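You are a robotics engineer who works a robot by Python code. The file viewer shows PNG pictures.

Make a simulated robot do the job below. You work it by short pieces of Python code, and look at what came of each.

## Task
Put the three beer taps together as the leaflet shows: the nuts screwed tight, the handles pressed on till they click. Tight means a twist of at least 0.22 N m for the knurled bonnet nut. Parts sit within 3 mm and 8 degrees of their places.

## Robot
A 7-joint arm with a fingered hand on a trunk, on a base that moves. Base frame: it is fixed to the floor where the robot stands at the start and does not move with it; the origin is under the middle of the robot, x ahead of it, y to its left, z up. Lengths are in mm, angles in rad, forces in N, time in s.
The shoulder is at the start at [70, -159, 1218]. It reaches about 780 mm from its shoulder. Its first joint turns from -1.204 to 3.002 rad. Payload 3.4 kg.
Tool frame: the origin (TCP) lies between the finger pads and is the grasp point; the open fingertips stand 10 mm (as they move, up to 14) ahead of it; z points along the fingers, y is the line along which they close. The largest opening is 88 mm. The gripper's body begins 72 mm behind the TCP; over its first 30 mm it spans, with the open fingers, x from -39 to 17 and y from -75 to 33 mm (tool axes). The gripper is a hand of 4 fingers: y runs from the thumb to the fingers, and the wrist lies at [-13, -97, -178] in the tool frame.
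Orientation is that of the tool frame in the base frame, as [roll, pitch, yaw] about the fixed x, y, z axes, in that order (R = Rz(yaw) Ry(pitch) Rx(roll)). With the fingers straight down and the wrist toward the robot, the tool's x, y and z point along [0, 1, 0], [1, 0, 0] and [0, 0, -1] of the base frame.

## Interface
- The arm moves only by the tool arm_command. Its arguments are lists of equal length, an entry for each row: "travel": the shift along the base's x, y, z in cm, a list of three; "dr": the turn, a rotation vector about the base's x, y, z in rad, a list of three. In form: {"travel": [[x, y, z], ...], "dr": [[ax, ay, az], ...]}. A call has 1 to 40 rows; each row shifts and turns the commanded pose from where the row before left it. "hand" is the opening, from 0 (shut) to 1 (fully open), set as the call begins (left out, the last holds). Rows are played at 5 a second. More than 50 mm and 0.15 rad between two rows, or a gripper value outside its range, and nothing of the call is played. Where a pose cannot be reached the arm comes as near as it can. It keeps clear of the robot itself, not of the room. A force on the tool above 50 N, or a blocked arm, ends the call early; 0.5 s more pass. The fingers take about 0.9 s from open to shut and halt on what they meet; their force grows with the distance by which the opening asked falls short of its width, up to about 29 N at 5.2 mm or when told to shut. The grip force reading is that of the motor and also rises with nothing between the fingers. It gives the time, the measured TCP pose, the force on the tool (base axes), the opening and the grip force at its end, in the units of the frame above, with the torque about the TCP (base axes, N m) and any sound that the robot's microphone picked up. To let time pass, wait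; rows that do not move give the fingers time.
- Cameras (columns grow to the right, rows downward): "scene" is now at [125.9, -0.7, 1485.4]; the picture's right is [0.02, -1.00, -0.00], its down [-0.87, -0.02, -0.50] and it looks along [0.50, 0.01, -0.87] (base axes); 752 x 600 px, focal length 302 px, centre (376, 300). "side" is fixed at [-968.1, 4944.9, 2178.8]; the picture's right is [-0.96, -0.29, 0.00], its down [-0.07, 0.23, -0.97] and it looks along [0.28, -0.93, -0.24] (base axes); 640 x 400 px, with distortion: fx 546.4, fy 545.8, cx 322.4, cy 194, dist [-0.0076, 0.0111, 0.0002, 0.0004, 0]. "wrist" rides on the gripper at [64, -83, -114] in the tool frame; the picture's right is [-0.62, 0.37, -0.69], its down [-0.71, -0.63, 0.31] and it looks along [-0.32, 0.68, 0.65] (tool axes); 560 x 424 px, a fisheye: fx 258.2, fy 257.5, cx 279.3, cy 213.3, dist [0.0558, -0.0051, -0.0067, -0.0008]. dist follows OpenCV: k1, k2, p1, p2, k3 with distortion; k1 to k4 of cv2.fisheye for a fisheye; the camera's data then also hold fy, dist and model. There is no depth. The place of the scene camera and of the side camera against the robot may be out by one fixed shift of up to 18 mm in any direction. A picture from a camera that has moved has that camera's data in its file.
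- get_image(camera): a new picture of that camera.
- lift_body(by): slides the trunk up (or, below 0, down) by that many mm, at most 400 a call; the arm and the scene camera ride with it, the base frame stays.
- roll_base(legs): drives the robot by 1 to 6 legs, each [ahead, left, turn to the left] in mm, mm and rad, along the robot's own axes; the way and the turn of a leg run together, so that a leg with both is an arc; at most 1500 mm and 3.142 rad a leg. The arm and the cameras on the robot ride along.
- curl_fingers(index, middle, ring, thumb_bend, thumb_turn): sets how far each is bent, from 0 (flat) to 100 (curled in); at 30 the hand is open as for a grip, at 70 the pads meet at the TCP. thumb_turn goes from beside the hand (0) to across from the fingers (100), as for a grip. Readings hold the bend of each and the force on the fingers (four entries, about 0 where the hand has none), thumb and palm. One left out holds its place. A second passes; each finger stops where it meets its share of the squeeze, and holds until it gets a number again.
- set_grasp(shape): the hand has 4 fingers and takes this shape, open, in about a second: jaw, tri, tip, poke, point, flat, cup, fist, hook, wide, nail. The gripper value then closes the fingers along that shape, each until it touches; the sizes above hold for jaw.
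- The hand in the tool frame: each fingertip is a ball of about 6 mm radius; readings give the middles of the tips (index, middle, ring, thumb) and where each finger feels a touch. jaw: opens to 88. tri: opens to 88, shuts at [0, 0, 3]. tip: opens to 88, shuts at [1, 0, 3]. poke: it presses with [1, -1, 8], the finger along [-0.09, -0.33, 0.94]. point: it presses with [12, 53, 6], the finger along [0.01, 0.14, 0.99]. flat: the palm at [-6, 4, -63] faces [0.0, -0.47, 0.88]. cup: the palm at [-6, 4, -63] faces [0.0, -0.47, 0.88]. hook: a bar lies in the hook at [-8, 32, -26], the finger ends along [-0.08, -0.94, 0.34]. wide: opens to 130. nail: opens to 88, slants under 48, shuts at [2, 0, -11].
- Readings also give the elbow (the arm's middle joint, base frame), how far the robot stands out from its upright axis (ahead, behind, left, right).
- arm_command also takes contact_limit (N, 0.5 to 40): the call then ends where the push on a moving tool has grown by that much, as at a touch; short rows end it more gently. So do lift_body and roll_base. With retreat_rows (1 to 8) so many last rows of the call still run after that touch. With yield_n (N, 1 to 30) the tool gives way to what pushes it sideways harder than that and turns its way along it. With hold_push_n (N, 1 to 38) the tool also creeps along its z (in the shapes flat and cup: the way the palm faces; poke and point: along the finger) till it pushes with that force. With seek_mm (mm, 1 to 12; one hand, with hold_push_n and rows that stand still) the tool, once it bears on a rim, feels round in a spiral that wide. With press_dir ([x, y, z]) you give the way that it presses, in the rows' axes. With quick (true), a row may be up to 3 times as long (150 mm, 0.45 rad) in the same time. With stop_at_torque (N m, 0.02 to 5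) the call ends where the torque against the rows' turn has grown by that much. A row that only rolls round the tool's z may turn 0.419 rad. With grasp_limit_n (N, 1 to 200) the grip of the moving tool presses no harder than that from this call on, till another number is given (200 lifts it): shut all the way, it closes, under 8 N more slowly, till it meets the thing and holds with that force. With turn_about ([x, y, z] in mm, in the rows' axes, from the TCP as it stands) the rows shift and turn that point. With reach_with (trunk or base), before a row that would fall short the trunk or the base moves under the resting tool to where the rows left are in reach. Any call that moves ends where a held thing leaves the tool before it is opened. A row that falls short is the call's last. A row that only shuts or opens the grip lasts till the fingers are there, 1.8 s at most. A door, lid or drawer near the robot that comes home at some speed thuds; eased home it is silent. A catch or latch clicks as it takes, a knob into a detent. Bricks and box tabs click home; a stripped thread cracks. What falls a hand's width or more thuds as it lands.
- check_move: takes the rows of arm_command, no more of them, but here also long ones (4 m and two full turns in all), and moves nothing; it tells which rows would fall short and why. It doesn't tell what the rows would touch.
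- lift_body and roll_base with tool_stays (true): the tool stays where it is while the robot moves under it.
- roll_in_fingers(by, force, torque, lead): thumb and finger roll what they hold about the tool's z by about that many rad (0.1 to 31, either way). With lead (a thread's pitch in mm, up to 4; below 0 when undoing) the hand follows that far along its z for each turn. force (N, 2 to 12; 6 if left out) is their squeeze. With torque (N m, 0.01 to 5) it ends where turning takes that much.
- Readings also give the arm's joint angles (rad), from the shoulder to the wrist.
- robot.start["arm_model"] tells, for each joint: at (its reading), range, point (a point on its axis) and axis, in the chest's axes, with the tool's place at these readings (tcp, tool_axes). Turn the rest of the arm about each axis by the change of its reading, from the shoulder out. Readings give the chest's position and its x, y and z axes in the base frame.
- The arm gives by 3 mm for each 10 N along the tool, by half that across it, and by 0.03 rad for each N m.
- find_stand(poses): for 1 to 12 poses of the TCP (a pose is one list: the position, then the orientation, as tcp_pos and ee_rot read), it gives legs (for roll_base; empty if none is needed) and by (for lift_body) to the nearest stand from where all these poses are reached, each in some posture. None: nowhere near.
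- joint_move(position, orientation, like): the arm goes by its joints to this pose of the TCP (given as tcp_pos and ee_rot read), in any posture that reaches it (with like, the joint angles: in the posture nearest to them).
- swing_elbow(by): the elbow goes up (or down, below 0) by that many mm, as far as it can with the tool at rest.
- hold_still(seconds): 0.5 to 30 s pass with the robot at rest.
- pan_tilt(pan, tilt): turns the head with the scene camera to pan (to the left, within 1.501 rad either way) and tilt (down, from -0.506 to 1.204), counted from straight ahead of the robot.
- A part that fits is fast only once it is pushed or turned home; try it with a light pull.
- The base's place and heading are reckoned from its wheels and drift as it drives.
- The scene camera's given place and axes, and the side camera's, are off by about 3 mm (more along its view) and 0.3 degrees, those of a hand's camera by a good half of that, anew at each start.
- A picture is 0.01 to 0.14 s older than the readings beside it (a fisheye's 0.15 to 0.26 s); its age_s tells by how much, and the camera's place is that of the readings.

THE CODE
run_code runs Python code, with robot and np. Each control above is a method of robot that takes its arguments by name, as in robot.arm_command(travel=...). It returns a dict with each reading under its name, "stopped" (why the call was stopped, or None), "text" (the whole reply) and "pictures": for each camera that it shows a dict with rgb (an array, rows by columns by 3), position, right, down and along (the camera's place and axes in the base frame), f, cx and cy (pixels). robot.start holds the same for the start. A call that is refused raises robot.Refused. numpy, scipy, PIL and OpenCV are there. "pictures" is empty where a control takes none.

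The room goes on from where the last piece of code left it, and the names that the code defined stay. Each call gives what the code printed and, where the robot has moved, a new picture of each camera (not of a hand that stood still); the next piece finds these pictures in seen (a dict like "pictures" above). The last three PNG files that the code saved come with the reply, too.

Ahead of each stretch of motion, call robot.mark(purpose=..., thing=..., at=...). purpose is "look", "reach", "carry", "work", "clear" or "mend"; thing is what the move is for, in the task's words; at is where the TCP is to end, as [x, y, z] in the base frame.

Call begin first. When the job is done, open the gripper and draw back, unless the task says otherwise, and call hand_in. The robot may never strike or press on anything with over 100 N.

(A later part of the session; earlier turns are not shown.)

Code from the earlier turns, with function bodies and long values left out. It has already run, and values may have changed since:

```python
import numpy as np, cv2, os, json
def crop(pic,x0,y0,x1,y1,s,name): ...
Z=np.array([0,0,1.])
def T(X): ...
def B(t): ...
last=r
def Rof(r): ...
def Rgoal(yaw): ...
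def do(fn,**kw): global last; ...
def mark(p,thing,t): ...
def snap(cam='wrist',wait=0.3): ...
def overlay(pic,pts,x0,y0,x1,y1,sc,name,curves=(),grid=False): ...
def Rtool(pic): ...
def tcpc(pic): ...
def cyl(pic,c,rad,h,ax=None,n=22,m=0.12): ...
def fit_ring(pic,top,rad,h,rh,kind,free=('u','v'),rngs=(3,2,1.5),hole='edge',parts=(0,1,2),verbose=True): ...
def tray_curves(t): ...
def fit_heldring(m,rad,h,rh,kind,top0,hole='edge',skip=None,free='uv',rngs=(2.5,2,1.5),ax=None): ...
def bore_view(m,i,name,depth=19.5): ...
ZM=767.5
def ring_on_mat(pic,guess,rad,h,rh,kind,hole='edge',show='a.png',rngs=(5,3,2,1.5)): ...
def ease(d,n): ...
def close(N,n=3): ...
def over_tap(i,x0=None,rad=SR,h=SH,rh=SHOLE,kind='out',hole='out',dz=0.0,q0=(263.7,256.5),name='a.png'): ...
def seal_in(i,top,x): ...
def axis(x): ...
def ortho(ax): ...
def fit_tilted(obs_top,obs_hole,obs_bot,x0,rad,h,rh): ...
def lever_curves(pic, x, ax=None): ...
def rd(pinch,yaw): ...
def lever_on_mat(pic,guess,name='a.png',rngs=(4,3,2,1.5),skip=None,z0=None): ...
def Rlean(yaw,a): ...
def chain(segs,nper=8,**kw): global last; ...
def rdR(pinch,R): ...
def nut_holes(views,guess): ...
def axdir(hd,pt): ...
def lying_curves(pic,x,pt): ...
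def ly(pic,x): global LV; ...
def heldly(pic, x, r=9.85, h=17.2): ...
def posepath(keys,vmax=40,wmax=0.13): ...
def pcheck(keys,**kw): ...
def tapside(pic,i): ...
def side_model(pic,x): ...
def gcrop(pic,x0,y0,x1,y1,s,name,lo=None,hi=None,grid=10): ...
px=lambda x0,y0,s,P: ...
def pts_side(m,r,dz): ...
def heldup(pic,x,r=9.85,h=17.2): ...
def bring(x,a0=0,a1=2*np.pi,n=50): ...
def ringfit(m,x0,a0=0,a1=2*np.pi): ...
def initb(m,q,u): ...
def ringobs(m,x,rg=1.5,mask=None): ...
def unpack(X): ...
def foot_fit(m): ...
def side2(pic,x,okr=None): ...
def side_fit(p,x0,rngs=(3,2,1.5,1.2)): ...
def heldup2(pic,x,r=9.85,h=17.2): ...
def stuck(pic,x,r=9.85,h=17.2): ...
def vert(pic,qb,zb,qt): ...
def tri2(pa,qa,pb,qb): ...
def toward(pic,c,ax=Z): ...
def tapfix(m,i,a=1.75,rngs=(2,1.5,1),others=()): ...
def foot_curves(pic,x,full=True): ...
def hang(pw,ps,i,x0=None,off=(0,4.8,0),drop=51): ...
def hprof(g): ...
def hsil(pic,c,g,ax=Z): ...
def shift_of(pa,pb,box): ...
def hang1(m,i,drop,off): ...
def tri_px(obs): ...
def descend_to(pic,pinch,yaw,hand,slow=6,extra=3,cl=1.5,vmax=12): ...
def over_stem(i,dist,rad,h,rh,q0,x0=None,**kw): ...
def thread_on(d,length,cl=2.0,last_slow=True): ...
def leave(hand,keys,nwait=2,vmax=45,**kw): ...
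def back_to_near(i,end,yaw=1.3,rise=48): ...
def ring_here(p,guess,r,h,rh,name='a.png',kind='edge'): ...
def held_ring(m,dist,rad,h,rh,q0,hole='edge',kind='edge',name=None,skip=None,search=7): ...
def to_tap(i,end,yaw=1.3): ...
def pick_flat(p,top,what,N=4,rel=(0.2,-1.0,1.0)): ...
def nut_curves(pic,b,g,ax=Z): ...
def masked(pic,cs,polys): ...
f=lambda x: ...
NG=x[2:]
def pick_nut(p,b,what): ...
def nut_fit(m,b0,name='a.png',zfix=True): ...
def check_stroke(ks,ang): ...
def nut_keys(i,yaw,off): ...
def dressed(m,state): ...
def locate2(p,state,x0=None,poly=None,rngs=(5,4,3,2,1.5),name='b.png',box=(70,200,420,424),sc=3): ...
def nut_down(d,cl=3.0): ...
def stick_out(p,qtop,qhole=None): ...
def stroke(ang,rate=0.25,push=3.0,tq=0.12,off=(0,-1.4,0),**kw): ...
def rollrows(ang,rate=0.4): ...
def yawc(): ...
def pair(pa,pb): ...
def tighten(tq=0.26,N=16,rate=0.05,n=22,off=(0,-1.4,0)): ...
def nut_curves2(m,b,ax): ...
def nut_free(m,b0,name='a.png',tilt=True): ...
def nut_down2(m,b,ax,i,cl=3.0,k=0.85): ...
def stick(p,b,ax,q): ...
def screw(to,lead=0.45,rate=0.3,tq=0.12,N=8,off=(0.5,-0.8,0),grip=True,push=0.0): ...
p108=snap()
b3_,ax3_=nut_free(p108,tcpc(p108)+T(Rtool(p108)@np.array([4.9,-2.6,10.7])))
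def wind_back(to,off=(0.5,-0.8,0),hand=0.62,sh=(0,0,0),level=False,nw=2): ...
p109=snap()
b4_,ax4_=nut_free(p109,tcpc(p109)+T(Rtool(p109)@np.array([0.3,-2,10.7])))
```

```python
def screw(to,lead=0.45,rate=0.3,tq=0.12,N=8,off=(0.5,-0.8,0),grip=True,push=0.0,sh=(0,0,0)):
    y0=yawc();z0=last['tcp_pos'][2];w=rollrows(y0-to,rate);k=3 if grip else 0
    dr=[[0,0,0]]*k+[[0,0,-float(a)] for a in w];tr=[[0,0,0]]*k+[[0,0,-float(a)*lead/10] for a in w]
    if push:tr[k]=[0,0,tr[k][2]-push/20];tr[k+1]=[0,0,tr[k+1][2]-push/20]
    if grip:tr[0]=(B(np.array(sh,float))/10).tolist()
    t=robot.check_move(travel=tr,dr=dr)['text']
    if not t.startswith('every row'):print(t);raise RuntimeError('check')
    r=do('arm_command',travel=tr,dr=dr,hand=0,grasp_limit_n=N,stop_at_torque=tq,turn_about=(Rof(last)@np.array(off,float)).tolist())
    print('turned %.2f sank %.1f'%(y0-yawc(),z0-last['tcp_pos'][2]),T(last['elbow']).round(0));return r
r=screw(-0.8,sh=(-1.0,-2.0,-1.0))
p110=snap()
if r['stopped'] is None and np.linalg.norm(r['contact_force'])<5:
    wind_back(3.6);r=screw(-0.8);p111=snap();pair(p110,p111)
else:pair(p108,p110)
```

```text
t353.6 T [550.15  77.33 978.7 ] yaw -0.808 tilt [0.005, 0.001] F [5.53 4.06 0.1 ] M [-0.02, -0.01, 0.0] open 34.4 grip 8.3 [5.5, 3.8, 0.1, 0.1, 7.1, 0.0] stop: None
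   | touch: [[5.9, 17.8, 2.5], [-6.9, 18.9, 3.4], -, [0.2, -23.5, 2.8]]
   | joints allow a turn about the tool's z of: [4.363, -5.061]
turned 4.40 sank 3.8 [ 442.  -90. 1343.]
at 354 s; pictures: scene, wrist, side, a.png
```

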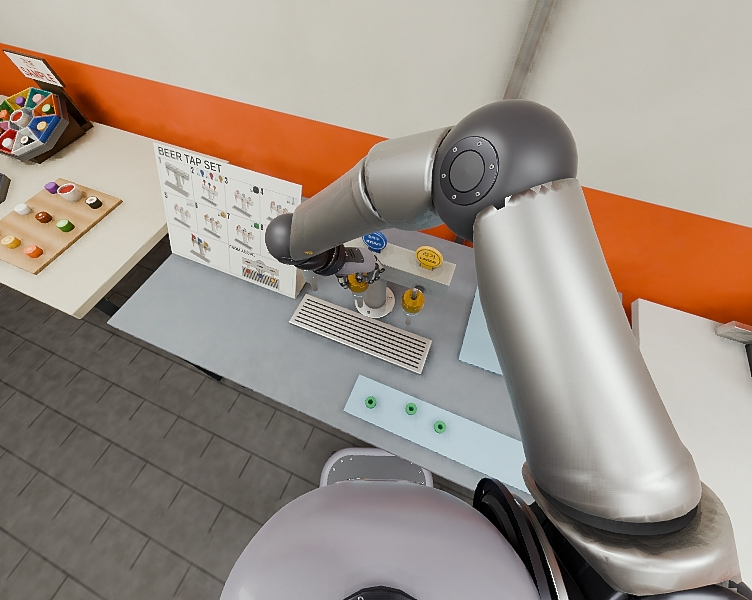

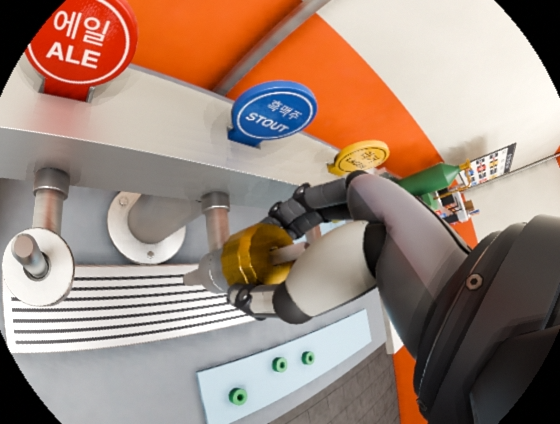

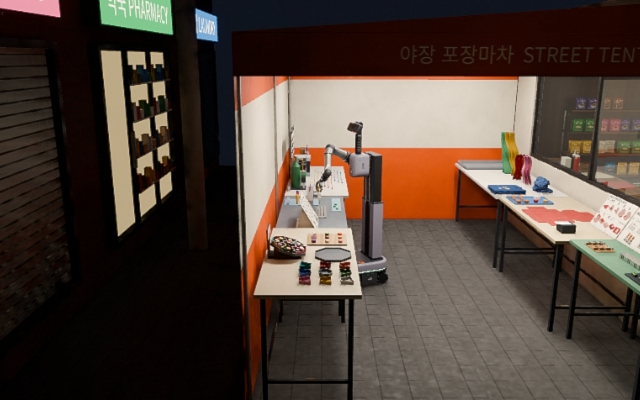

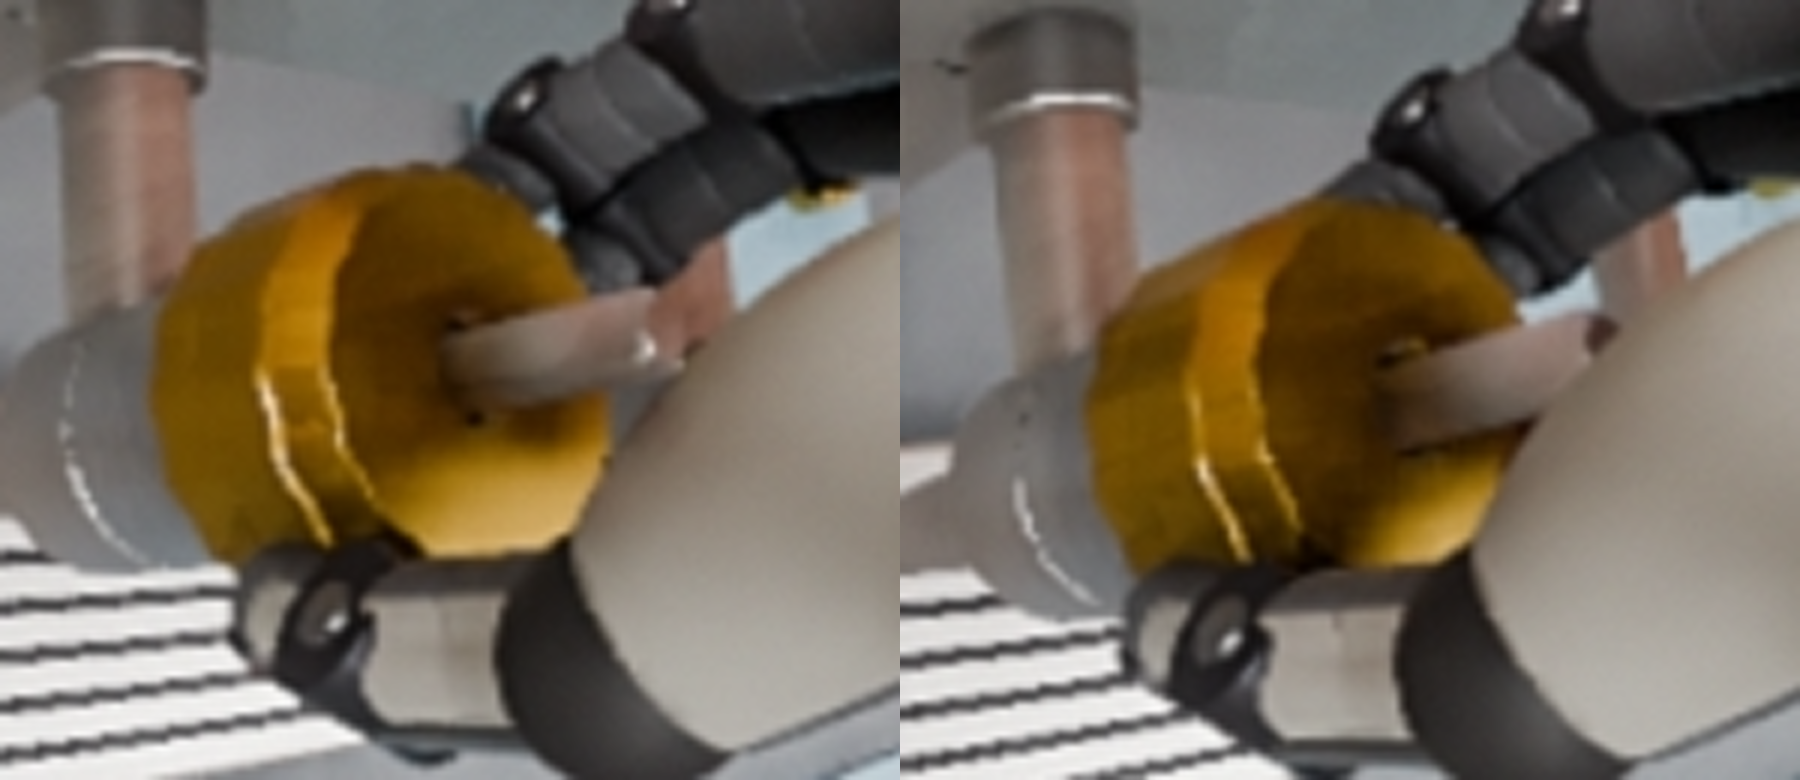

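```python
wind_back(3.6,sh=(0.8,0.7,0))
p111=snap();b4_,ax4_=nut_free(p111,tcpc(p111)+T(Rtool(p111)@np.array([0.3,-1.5,10.])),name=None,tilt=False)
r=screw(-0.8,off=(0.0,-0.8,0))
p112=snap();pair(p110,p112);nut_free(p112,tcpc(p112)+T(Rtool(p112)@np.array([0.3,-1.5,10.])),name=None,tilt=False)
```

```text
t358.4 T [548.78  80.37 979.4 ] yaw -2.679 tilt [0.003, -0.007] F [ 0.52 -0.37  0.5 ] M [0.0, 0.03, -0.01] open 53.6 grip 0.1 [0.0, 0.0, 0.0, 0.0, 0.0, 0.0] stop: None
   | joints allow a turn about the tool's z of: [6.283, -0.698]
fit [549.4   76.86 967.17  -0.    -0.  ] med px 0.05
nut bottom [549.4   76.86 967.17] tool [ 1.35 -1.65  9.52] tilt [-0. -0.]
t363.7 T [548.99  79.36 978.5 ] yaw -0.798 tilt [0.001, 0.005] F [1.23 1.3  0.1 ] M [0.01, 0.02, 0.06] open 34.7 grip 8.0 [4.6, 3.7, 0.1, 0.0, 7.2, 0.1] stop: None
   | touch: [[5.4, 20.3, 2.9], [-6.6, 19.1, 2.9], -, [0.4, -21.5, 2.9]]
   | joints allow a turn about the tool's z of: [4.363, -5.061]
turned 4.40 sank 0.9 [ 444.  -88. 1342.]
fit [549.7   79.09 965.45  -0.     0.  ] med px 0.07
nut bottom [549.7   79.09 965.45] tool [ 0.95 -1.61  8.88] tilt [-0.  0.]
at 364 s; pictures: scene, wrist, side, a.png
```

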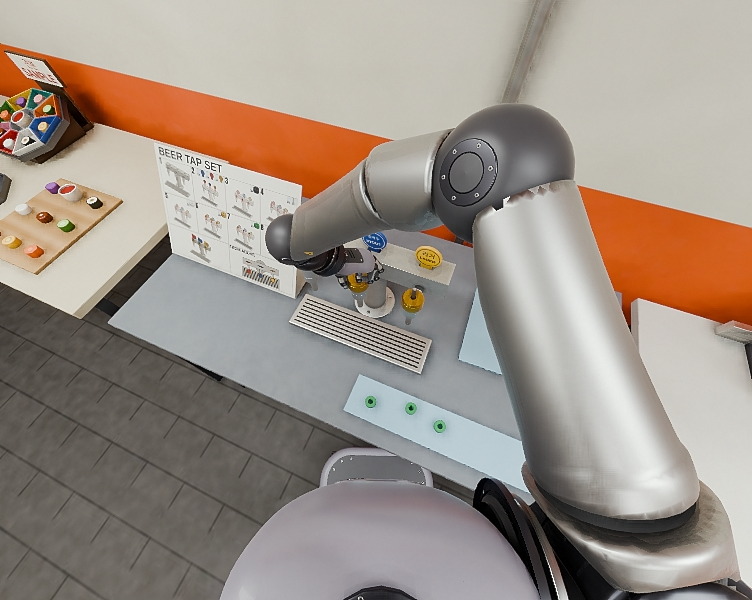

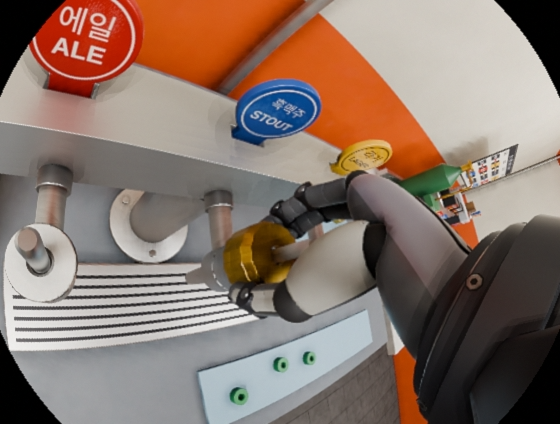

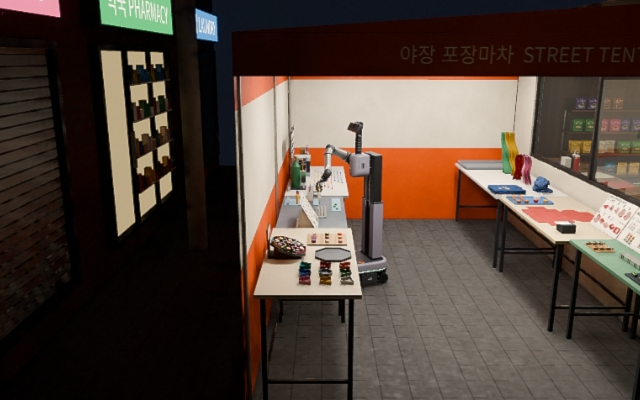

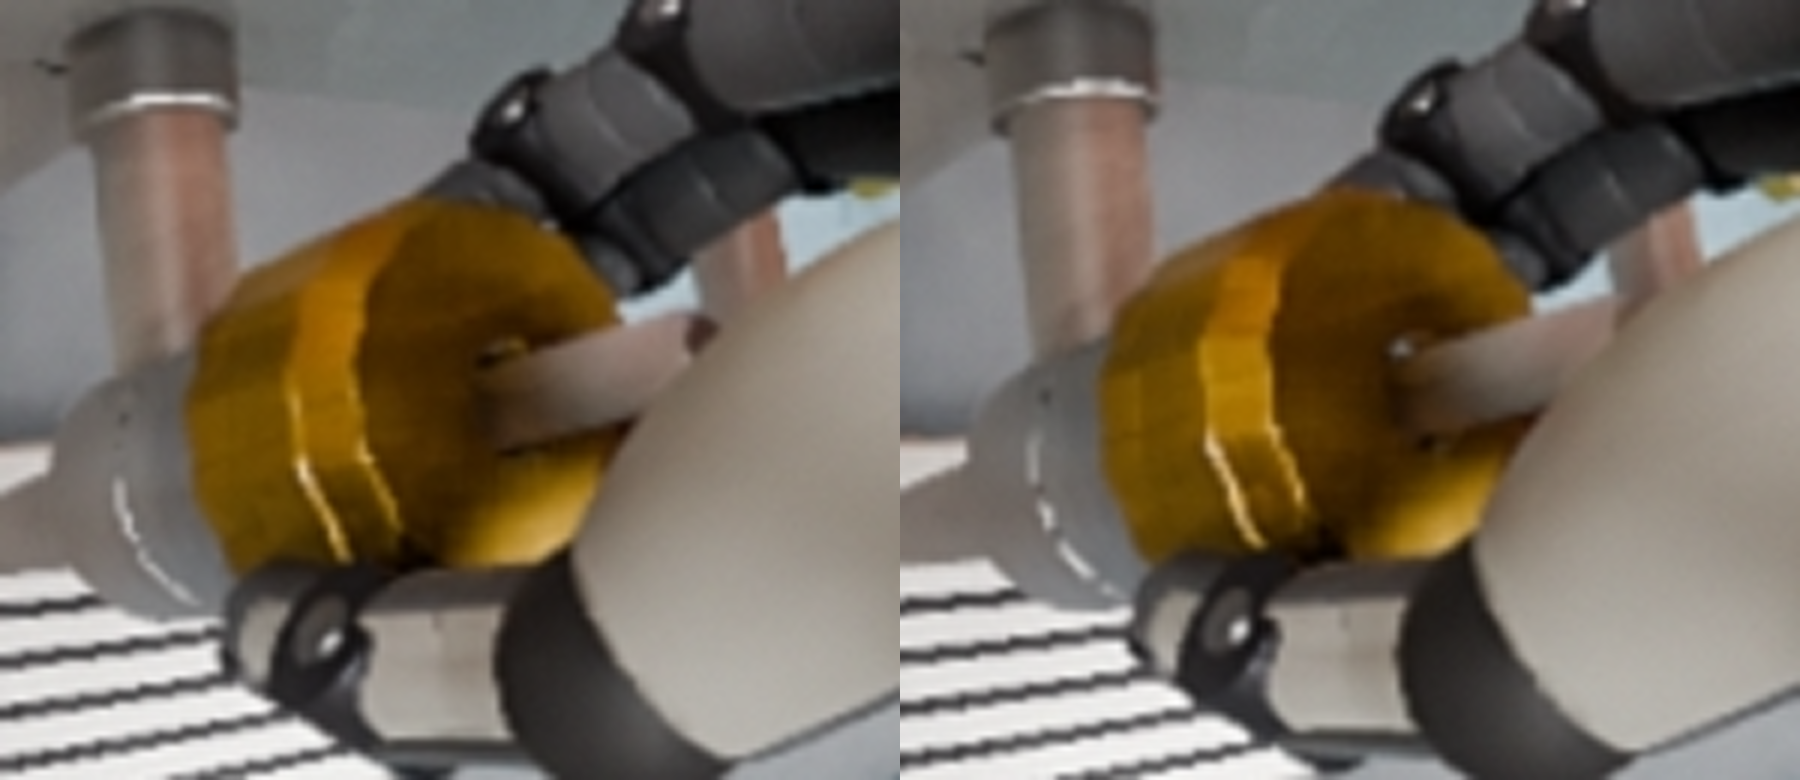

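```python
wind_back(3.6,sh=(0.2,0.2,0.5))
r=screw(-0.8,off=(0.0,-0.8,0),tq=0.15,N=10)
p113=snap()
if r['stopped'] is None:
    wind_back(3.6,sh=(0,0,0.3))
    r=screw(-0.6,off=(0.0,-0.8,0),tq=0.16,N=10,rate=0.2)
p114=snap();pair(p113,p114)
```

```text
t368.1 T [548.65  80.3  978.  ] yaw -2.684 tilt [0.002, -0.008] F [ 0.77 -0.23  0.1 ] M [0.0, 0.0, 0.03] open 55.8 grip 0.1 [0.0, 0.0, 0.1, 0.1, 0.1, 0.0] stop: None
   | joints allow a turn about the tool's z of: [6.283, -0.698]
t373.6 T [549.21  78.35 975.7 ] yaw -0.803 tilt [0.008, 0.004] F [ 1.58 -1.32  2.  ] M [-0.01, -0.01, 0.01] open 33.3 grip 10.2 [5.8, 5.4, 0.0, 0.1, 7.8, 0.0] stop: None
   | touch: [[5.6, 20.1, 3.5], [-7.7, 19.7, 2.6], -, [0.0, -21.2, 3.2]]
   | joints allow a turn about the tool's z of: [4.363, -5.061]
turned 4.40 sank 2.3 [ 446.  -89. 1338.]
t377.8 T [548.41  80.89 978.  ] yaw -2.679 tilt [0.002, -0.01] F [0.21 0.35 0.3 ] M [-0.02, 0.0, -0.01] open 55.6 grip 0.1 [0.0, 0.0, 0.0, 0.1, 0.0, 0.0] stop: None
   | joints allow a turn about the tool's z of: [6.283, -0.698]
t383.4 T [550.37  78.41 975.3 ] yaw 0.606 tilt [-0.006, 0.006] F [ 0.21 -3.41 -0.2 ] M [-0.01, 0.0, 0.11] open 33.7 grip 9.7 [4.9, 4.0, 0.0, 0.0, 9.9, 0.0] stop: stopped in row 21: the torque grew by the amount asked; the commanded pose is now the measured one
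   | touch: [[7.1, 19.1, 4.1], [-5.6, 17.6, 3.4], -, [1.5, -21.3, 2.6]]
   | joints allow a turn about the tool's z of: [5.76, -3.665]
   | stopped in row 21: the torque grew by the amount asked; the commanded pose is now the measured one
turned 3.00 sank 2.7 [ 454. -169. 1389.]
at 383 s; pictures: scene, wrist, side, a.png
```

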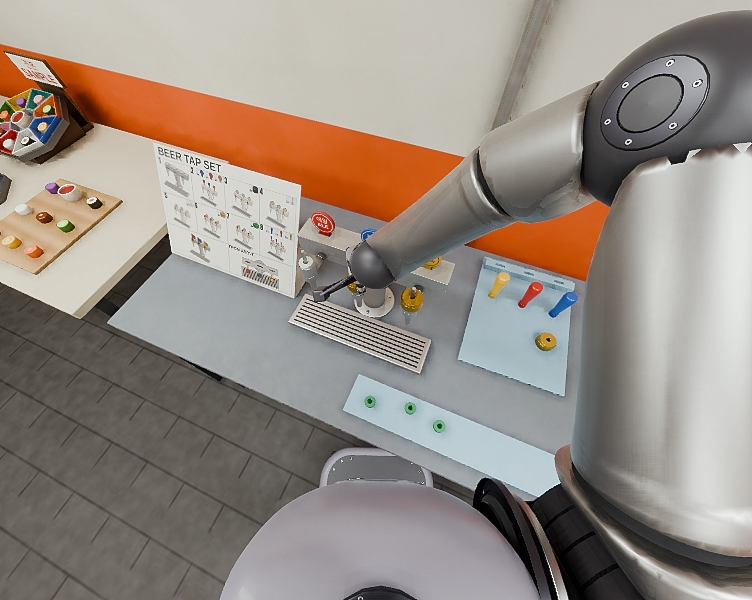

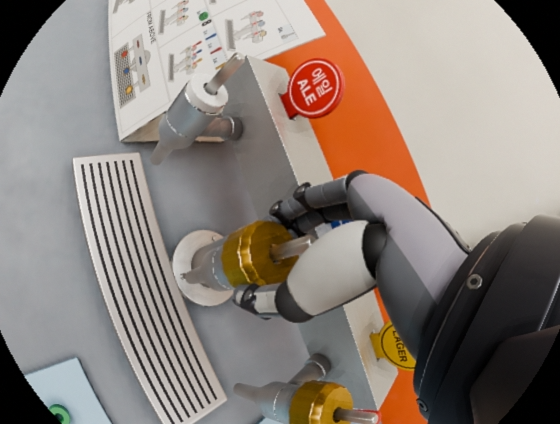

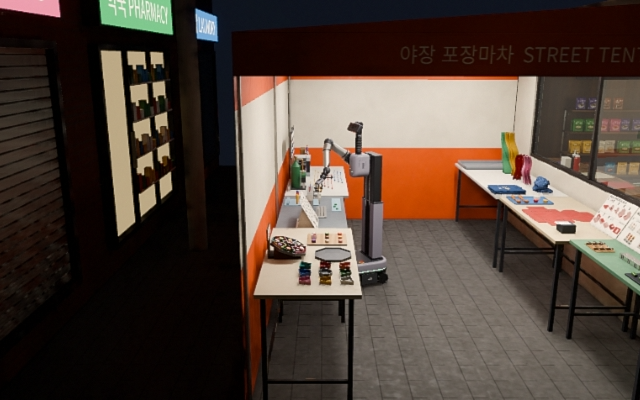

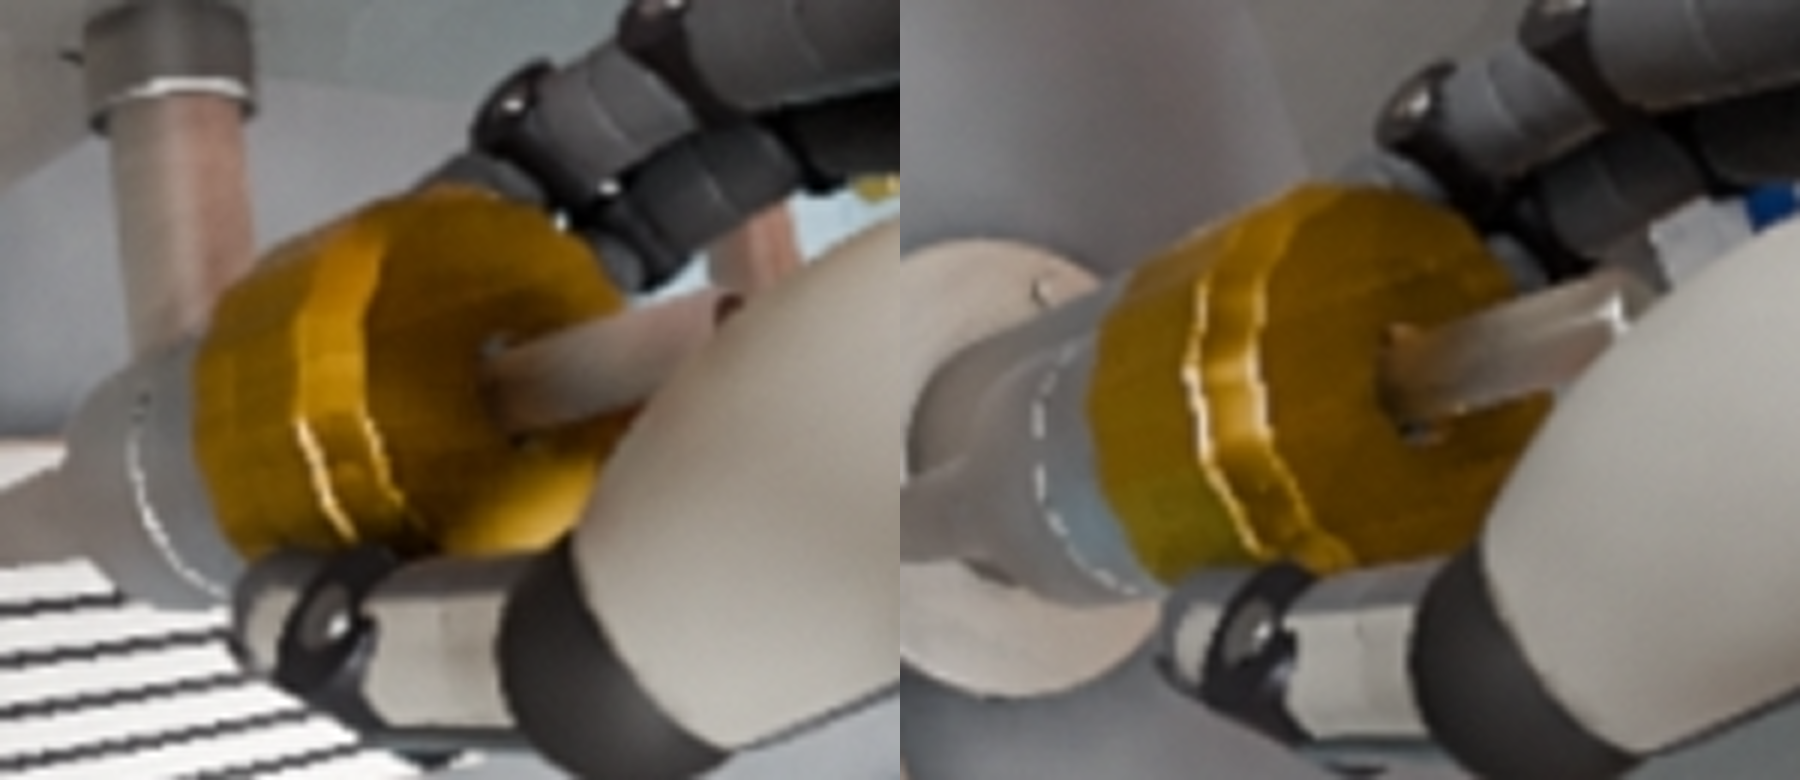

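```python
r=tighten(tq=0.2,n=14,off=(0,-0.8,0))
print([l for l in r['text'].split('\n') if 'sound' in l or 'crack' in l or 'click' in l])
```

```text
t385.2 T [549.    76.64 975.7 ] yaw 0.428 tilt [-0.005, 0.003] F [ 0.97 -1.97  0.2 ] M [0.01, -0.02, 0.3] open 30.2 grip 16.1 [9.1, 6.5, 0.0, 0.0, 16.4, 0.0] stop: stopped in row 6: the torque grew by the amount asked; the commanded pose is now the measured one
   | touch: [[6.6, 19.1, 2.9], [-6.1, 18.4, 4.6], -, [-0.8, -21.8, 1.8]]
   | joints allow a turn about the tool's z of: [5.585, -3.84]
   | stopped in row 6: the torque grew by the amount asked; the commanded pose is now the measured one
turned 0.18 from torque 0.11
[]
at 385 s; pictures: scene, wrist, side
```

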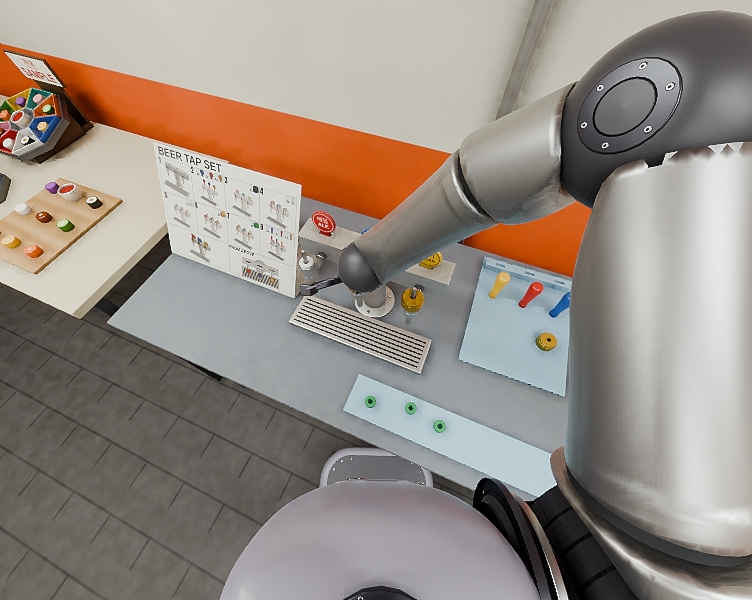

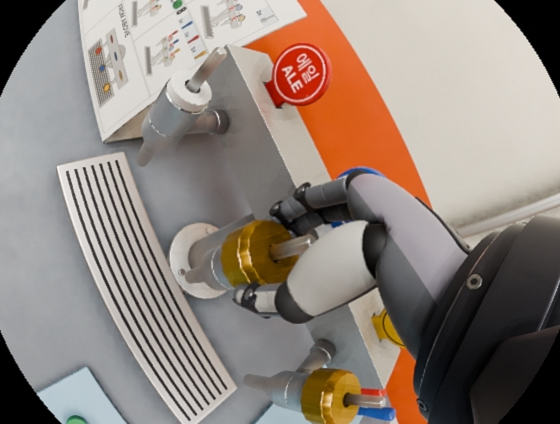

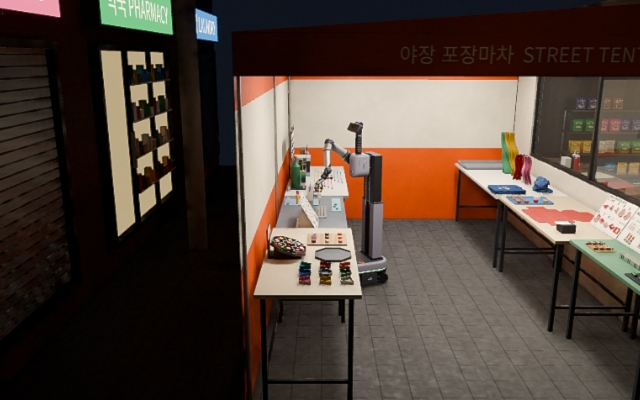

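```python
P0=T(last['tcp_pos']);y0=yawc()
n3=np.array([667.8,-364.5,ZM]);end=rdR(n3+[0,1,47.5],Rgoal(1.35))
keys=[(P0+[0,0,30],y0,0),(P0+[-1,-8,62],y0+.03,0),((548,-25,1055),y0+.3,0),((568,-135,1030),y0+.55,0),((620,-270,950),1.25,0),(end+[-8,12,48],1.34,0),(end,1.35,0)]
mark('reach','third bonnet nut',end)
leave(0.64,keys)
p115=snap();b=nut_fit(p115,n3,name=None);bz=nut_fit(p115,b,name=None,zfix=False)
overlay(p115,[],170,170,330,320,6,'a.png',[C for C,k in nut_curves(p115,b,NG,np.array([0,0,1.]))])
```

```text
[[549.0, 77.0, 976.0], [549.0, 77.0, 993.0], [548.0, 73.0, 1028.0], [547.0, 42.0, 1055.0], [547.0, -2.0, 1057.0], [550.0, -45.0, 1052.0], [556.0, -88.0, 1044.0], [566.0, -128.0, 1032.0], [578.0, -167.0, 1016.0], [592.0, -203.0, 995.0], [606.0, -238.0, 972.0], [621.0, -272.0, 949.0], [636.0, -305.0, 925.0], [650.0, -335.0, 896.0], [661.0, -356.0, 859.0], [666.0, -363.0, 832.0], [668.0, -365.0, 817.0]]
t390.3 T [ 669.9  -362.81  818.7 ] yaw 1.339 tilt [0.004, 0.006] F [ 0.07 -0.44  0.1 ] M [0.04, -0.02, 0.07] open 57.0 grip 0.1 [0.0, 0.1, 0.1, 0.0, 0.0, 0.1] stop: None
   | joints allow a turn about the tool's z of: [4.712, -1.222]
fit [ 667.28 -365.21] med px 0.17
nut bottom [ 667.28 -365.21  767.5 ] tool [ 0.35 -3.56 47.86]
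fit [ 667.44 -365.05  767.15] med px 0.17
nut bottom [ 667.44 -365.05  767.15] tool [ 0.24 -3.36 48.21]
at 390 s; pictures: scene, wrist, side, a.png
```

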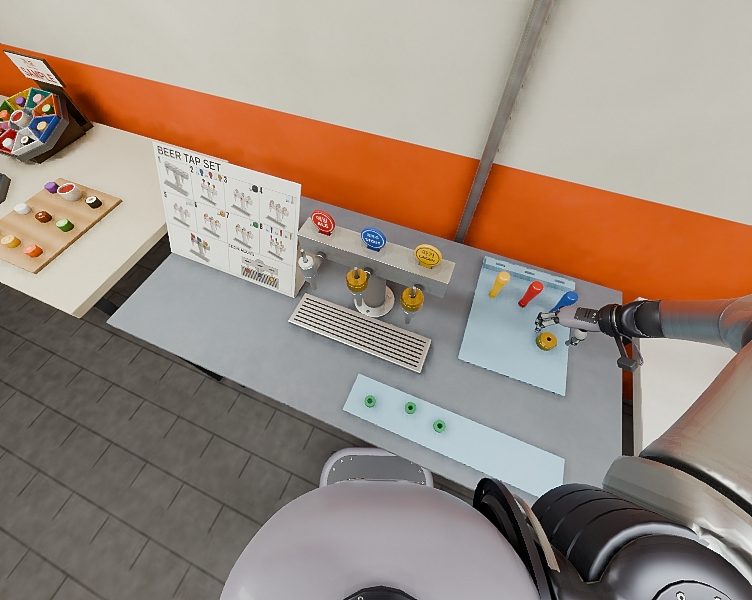

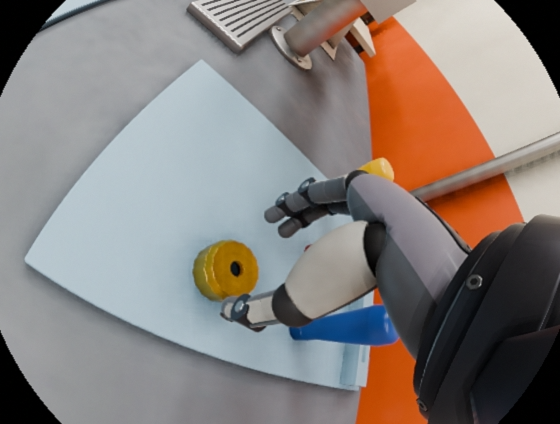

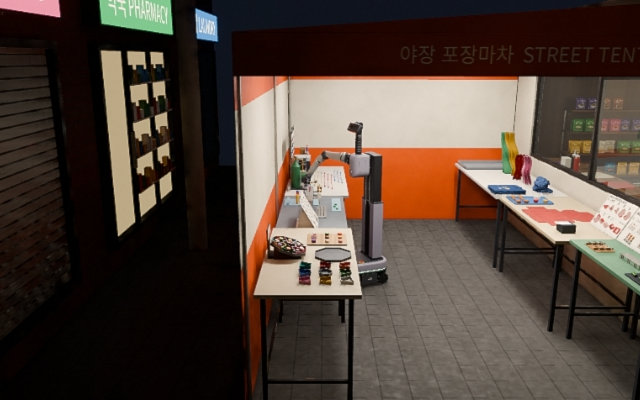

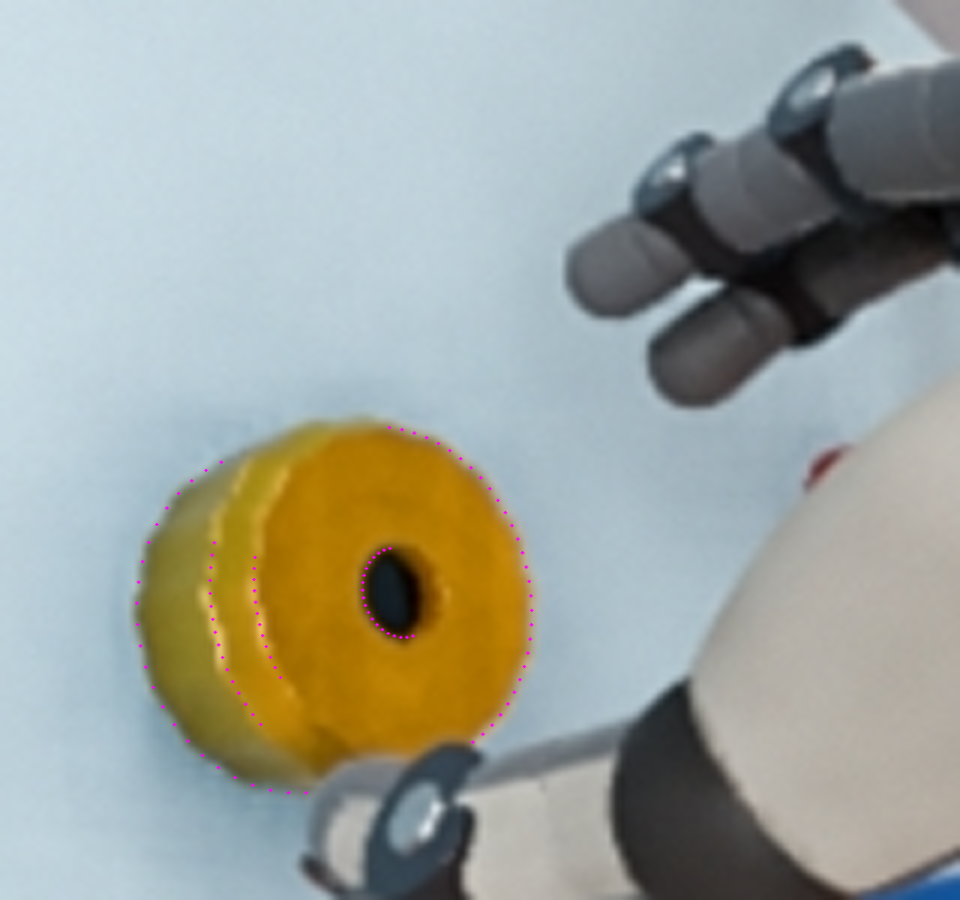

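```python
pick_nut(p115,(b+bz)/2,'third bonnet nut')
p116=snap();bh,axh=nut_free(p116,tcpc(p116)+T(Rtool(p116)@np.array([0.2,-1.8,10.3])))
off3=np.array([1.2,-2,10.8])
ks=nut_keys(1,2.8,off3);tr,dr,PP=posepath(ks,vmax=42);print(PP.round(0).tolist());print(robot.check_move(travel=tr,dr=dr)['text'])
```

```text
t391.9 T [ 667.89 -365.96  779.8 ] yaw 1.340 tilt [-0.004, -0.006] F [ 0.34 -0.94 -0.2 ] M [0.0, 0.04, 0.0] open 57.0 grip 0.1 [0.0, 0.0, 0.0, 0.1, 0.0, 0.0] stop: None
   | joints allow a turn about the tool's z of: [0.873, -0.698]
t393.7 T [ 667.73 -366.12  779.7 ] yaw 1.340 tilt [-0.003, -0.006] F [ 0.29 -0.4  -0.4 ] M [-0.02, 0.0, 0.02] open 34.7 grip 5.5 [3.2, 2.6, 0.1, 0.0, 5.7, 0.0] stop: None
   | mean force: [-0.11, 0.16, 0.12]
   | touch: [[4.8, 18.1, 2.8], [-6.6, 19.5, 2.5], -, [0.1, -20.4, 3.3]]
   | joints allow a turn about the tool's z of: [0.873, -0.698]
   tips [[6.8, 23.0, 3.8], [-8.0, 23.6, 2.8], [-21.0, -6.6, -50.8], [-0.3, -24.6, 3.4]]
fit [ 667.25 -366.6   768.35    0.      0.02] med px 0.18
nut bottom [ 667.25 -366.6   768.35] tool [-0.48 -1.86  9.  ] tilt [0.1  1.02]
[[668.0, -366.0, 780.0], [668.0, -367.0, 796.0], [666.0, -364.0, 828.0], [656.0, -348.0, 863.0], [639.0, -322.0, 889.0], [622.0, -292.0, 910.0], [604.0, -262.0, 929.0], [588.0, -231.0, 950.0], [574.0, -201.0, 973.0], [563.0, -171.0, 997.0], [554.0, -138.0, 1020.0], [547.0, -103.0, 1038.0], [542.0, -65.0, 1050.0], [538.0, -25.0, 1058.0], [536.0, 15.0, 1061.0], [536.0, 55.0, 1061.0], [539.0, 95.0, 1061.0], [543.0, 135.0, 1063.0], [548.0, 174.0, 1057.0], [549.0, 192.0, 1037.0], [548.0, 197.0, 1024.0]]
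would fall short: row 20 (row 20: joint 2 at its end (1 is at the shoulder); short by 14.0 mm and 0.017 rad; no clear posture reaches the last pose from here; it does with the base 100.0 mm ahead and 0.0 to the left; it does with the tool turned by [0.524, -0.017, 0.0] rad about the base axes; with reach_with the robot looks for a place from which the rows are in reach)
fingertips at the last pose, as now bent (base frame): [[445.0, 343.0, 1021.0], [444.0, 357.0, 1021.0], [475.0, 369.0, 1075.0], [493.0, 348.0, 1021.0]]
at 394 s; pictures: scene, wrist, side, a.png
```

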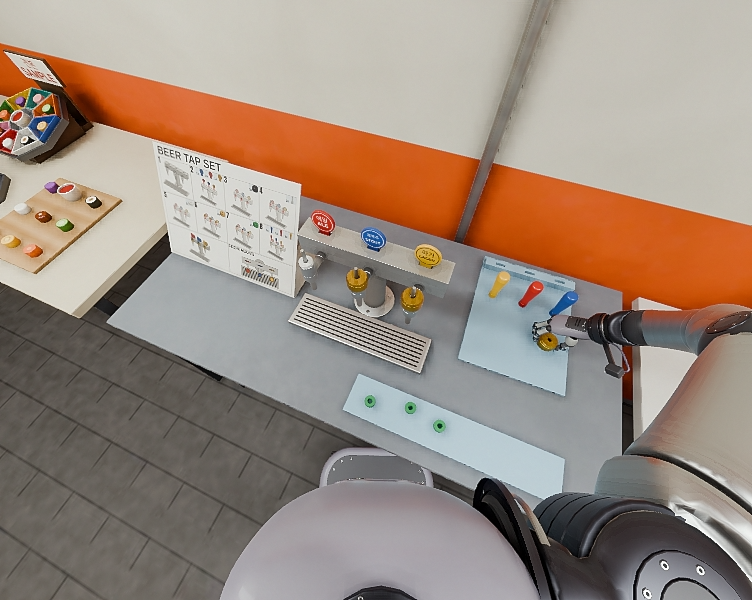

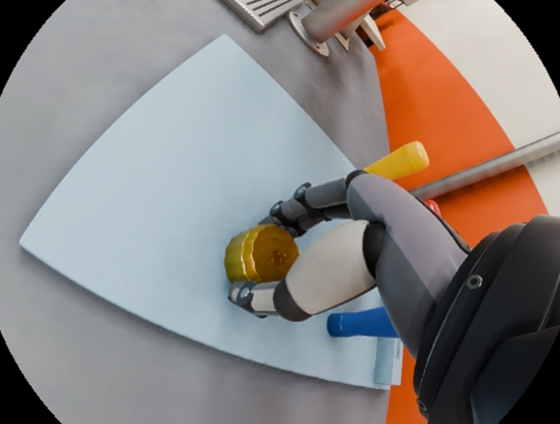

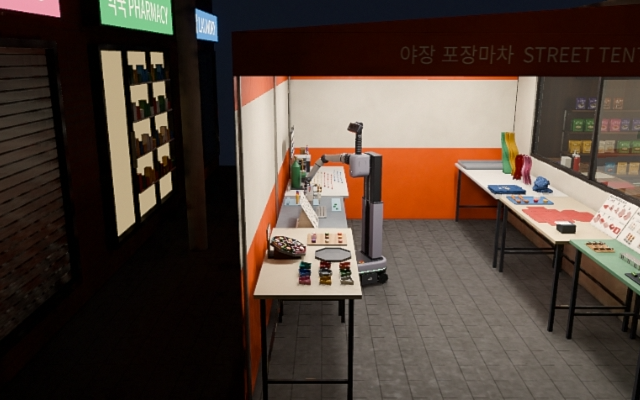

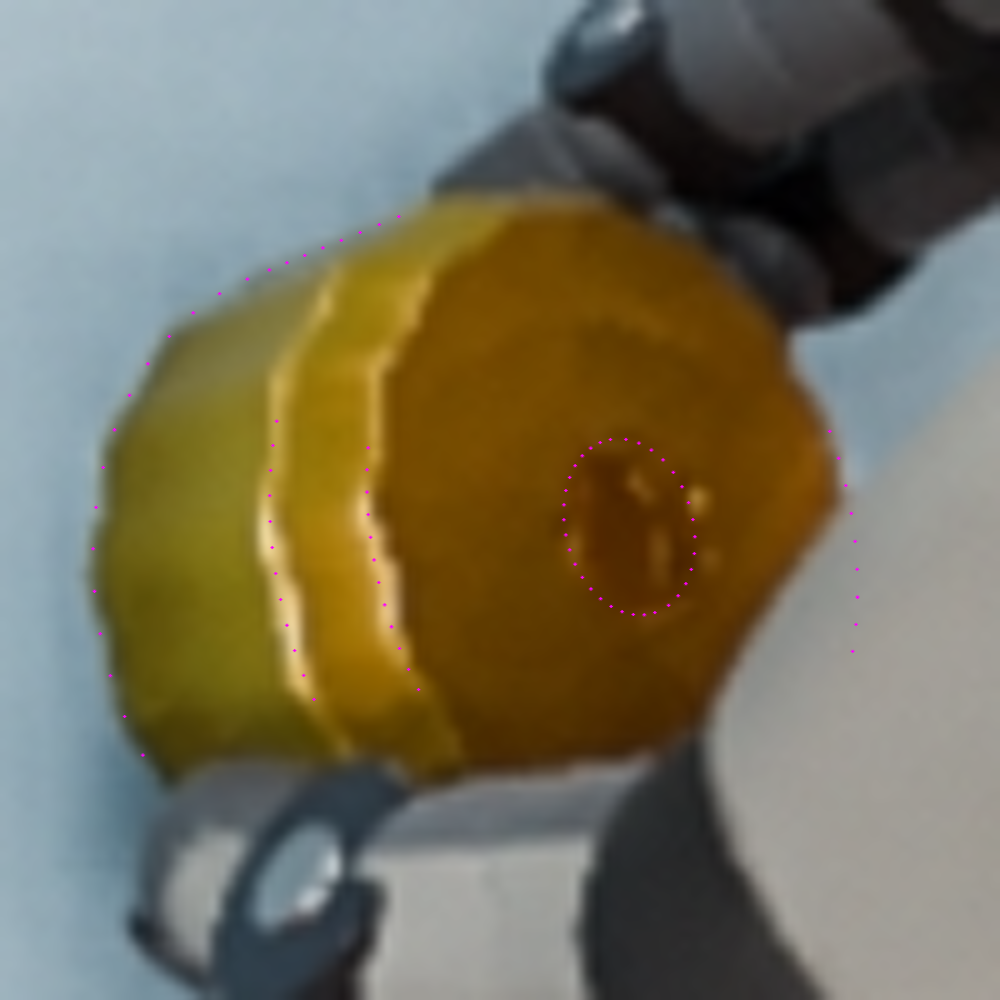

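```python
for yw in (2.3,2.45,2.6,2.7):
    ks=nut_keys(1,yw,off3);tr,dr,PP=posepath(ks,vmax=42)
    tr=tr+[[0,0,-2.2]]*2;dr=dr+[[0,0,0]]*2
    print(yw,robot.check_move(travel=tr,dr=dr)['text'][:130])
    w=rollrows(yw+0.6,0.4);print('   ',robot.check_move(travel=tr+[[0,0,0]]*len(w),dr=dr+[[0,0,-float(a)] for a in w])['text'][:130])
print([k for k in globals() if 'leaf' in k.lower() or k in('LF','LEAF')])
s=snap('scene',0);crop(s,140,130,340,310,6,'a.png')
sd=snap('side',0);crop(sd,270,130,370,250,8,'b.png')
```

```text
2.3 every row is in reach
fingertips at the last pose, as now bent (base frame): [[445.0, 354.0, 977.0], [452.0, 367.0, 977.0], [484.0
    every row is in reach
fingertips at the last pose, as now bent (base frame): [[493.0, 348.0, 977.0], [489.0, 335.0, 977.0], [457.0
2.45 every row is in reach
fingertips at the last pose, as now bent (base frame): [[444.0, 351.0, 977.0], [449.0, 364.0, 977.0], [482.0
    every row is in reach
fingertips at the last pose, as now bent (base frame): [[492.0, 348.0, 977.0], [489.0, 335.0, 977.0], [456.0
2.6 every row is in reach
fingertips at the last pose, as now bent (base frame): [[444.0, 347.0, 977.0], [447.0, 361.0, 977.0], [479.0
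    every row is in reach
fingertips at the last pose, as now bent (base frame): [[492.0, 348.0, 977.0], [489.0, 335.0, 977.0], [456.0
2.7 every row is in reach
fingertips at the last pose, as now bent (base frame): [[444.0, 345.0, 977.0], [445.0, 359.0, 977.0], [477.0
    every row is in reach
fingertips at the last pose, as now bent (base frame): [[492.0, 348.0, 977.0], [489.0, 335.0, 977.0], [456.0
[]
at 394 s; pictures: scene, wrist, side, a.png, b.png
```

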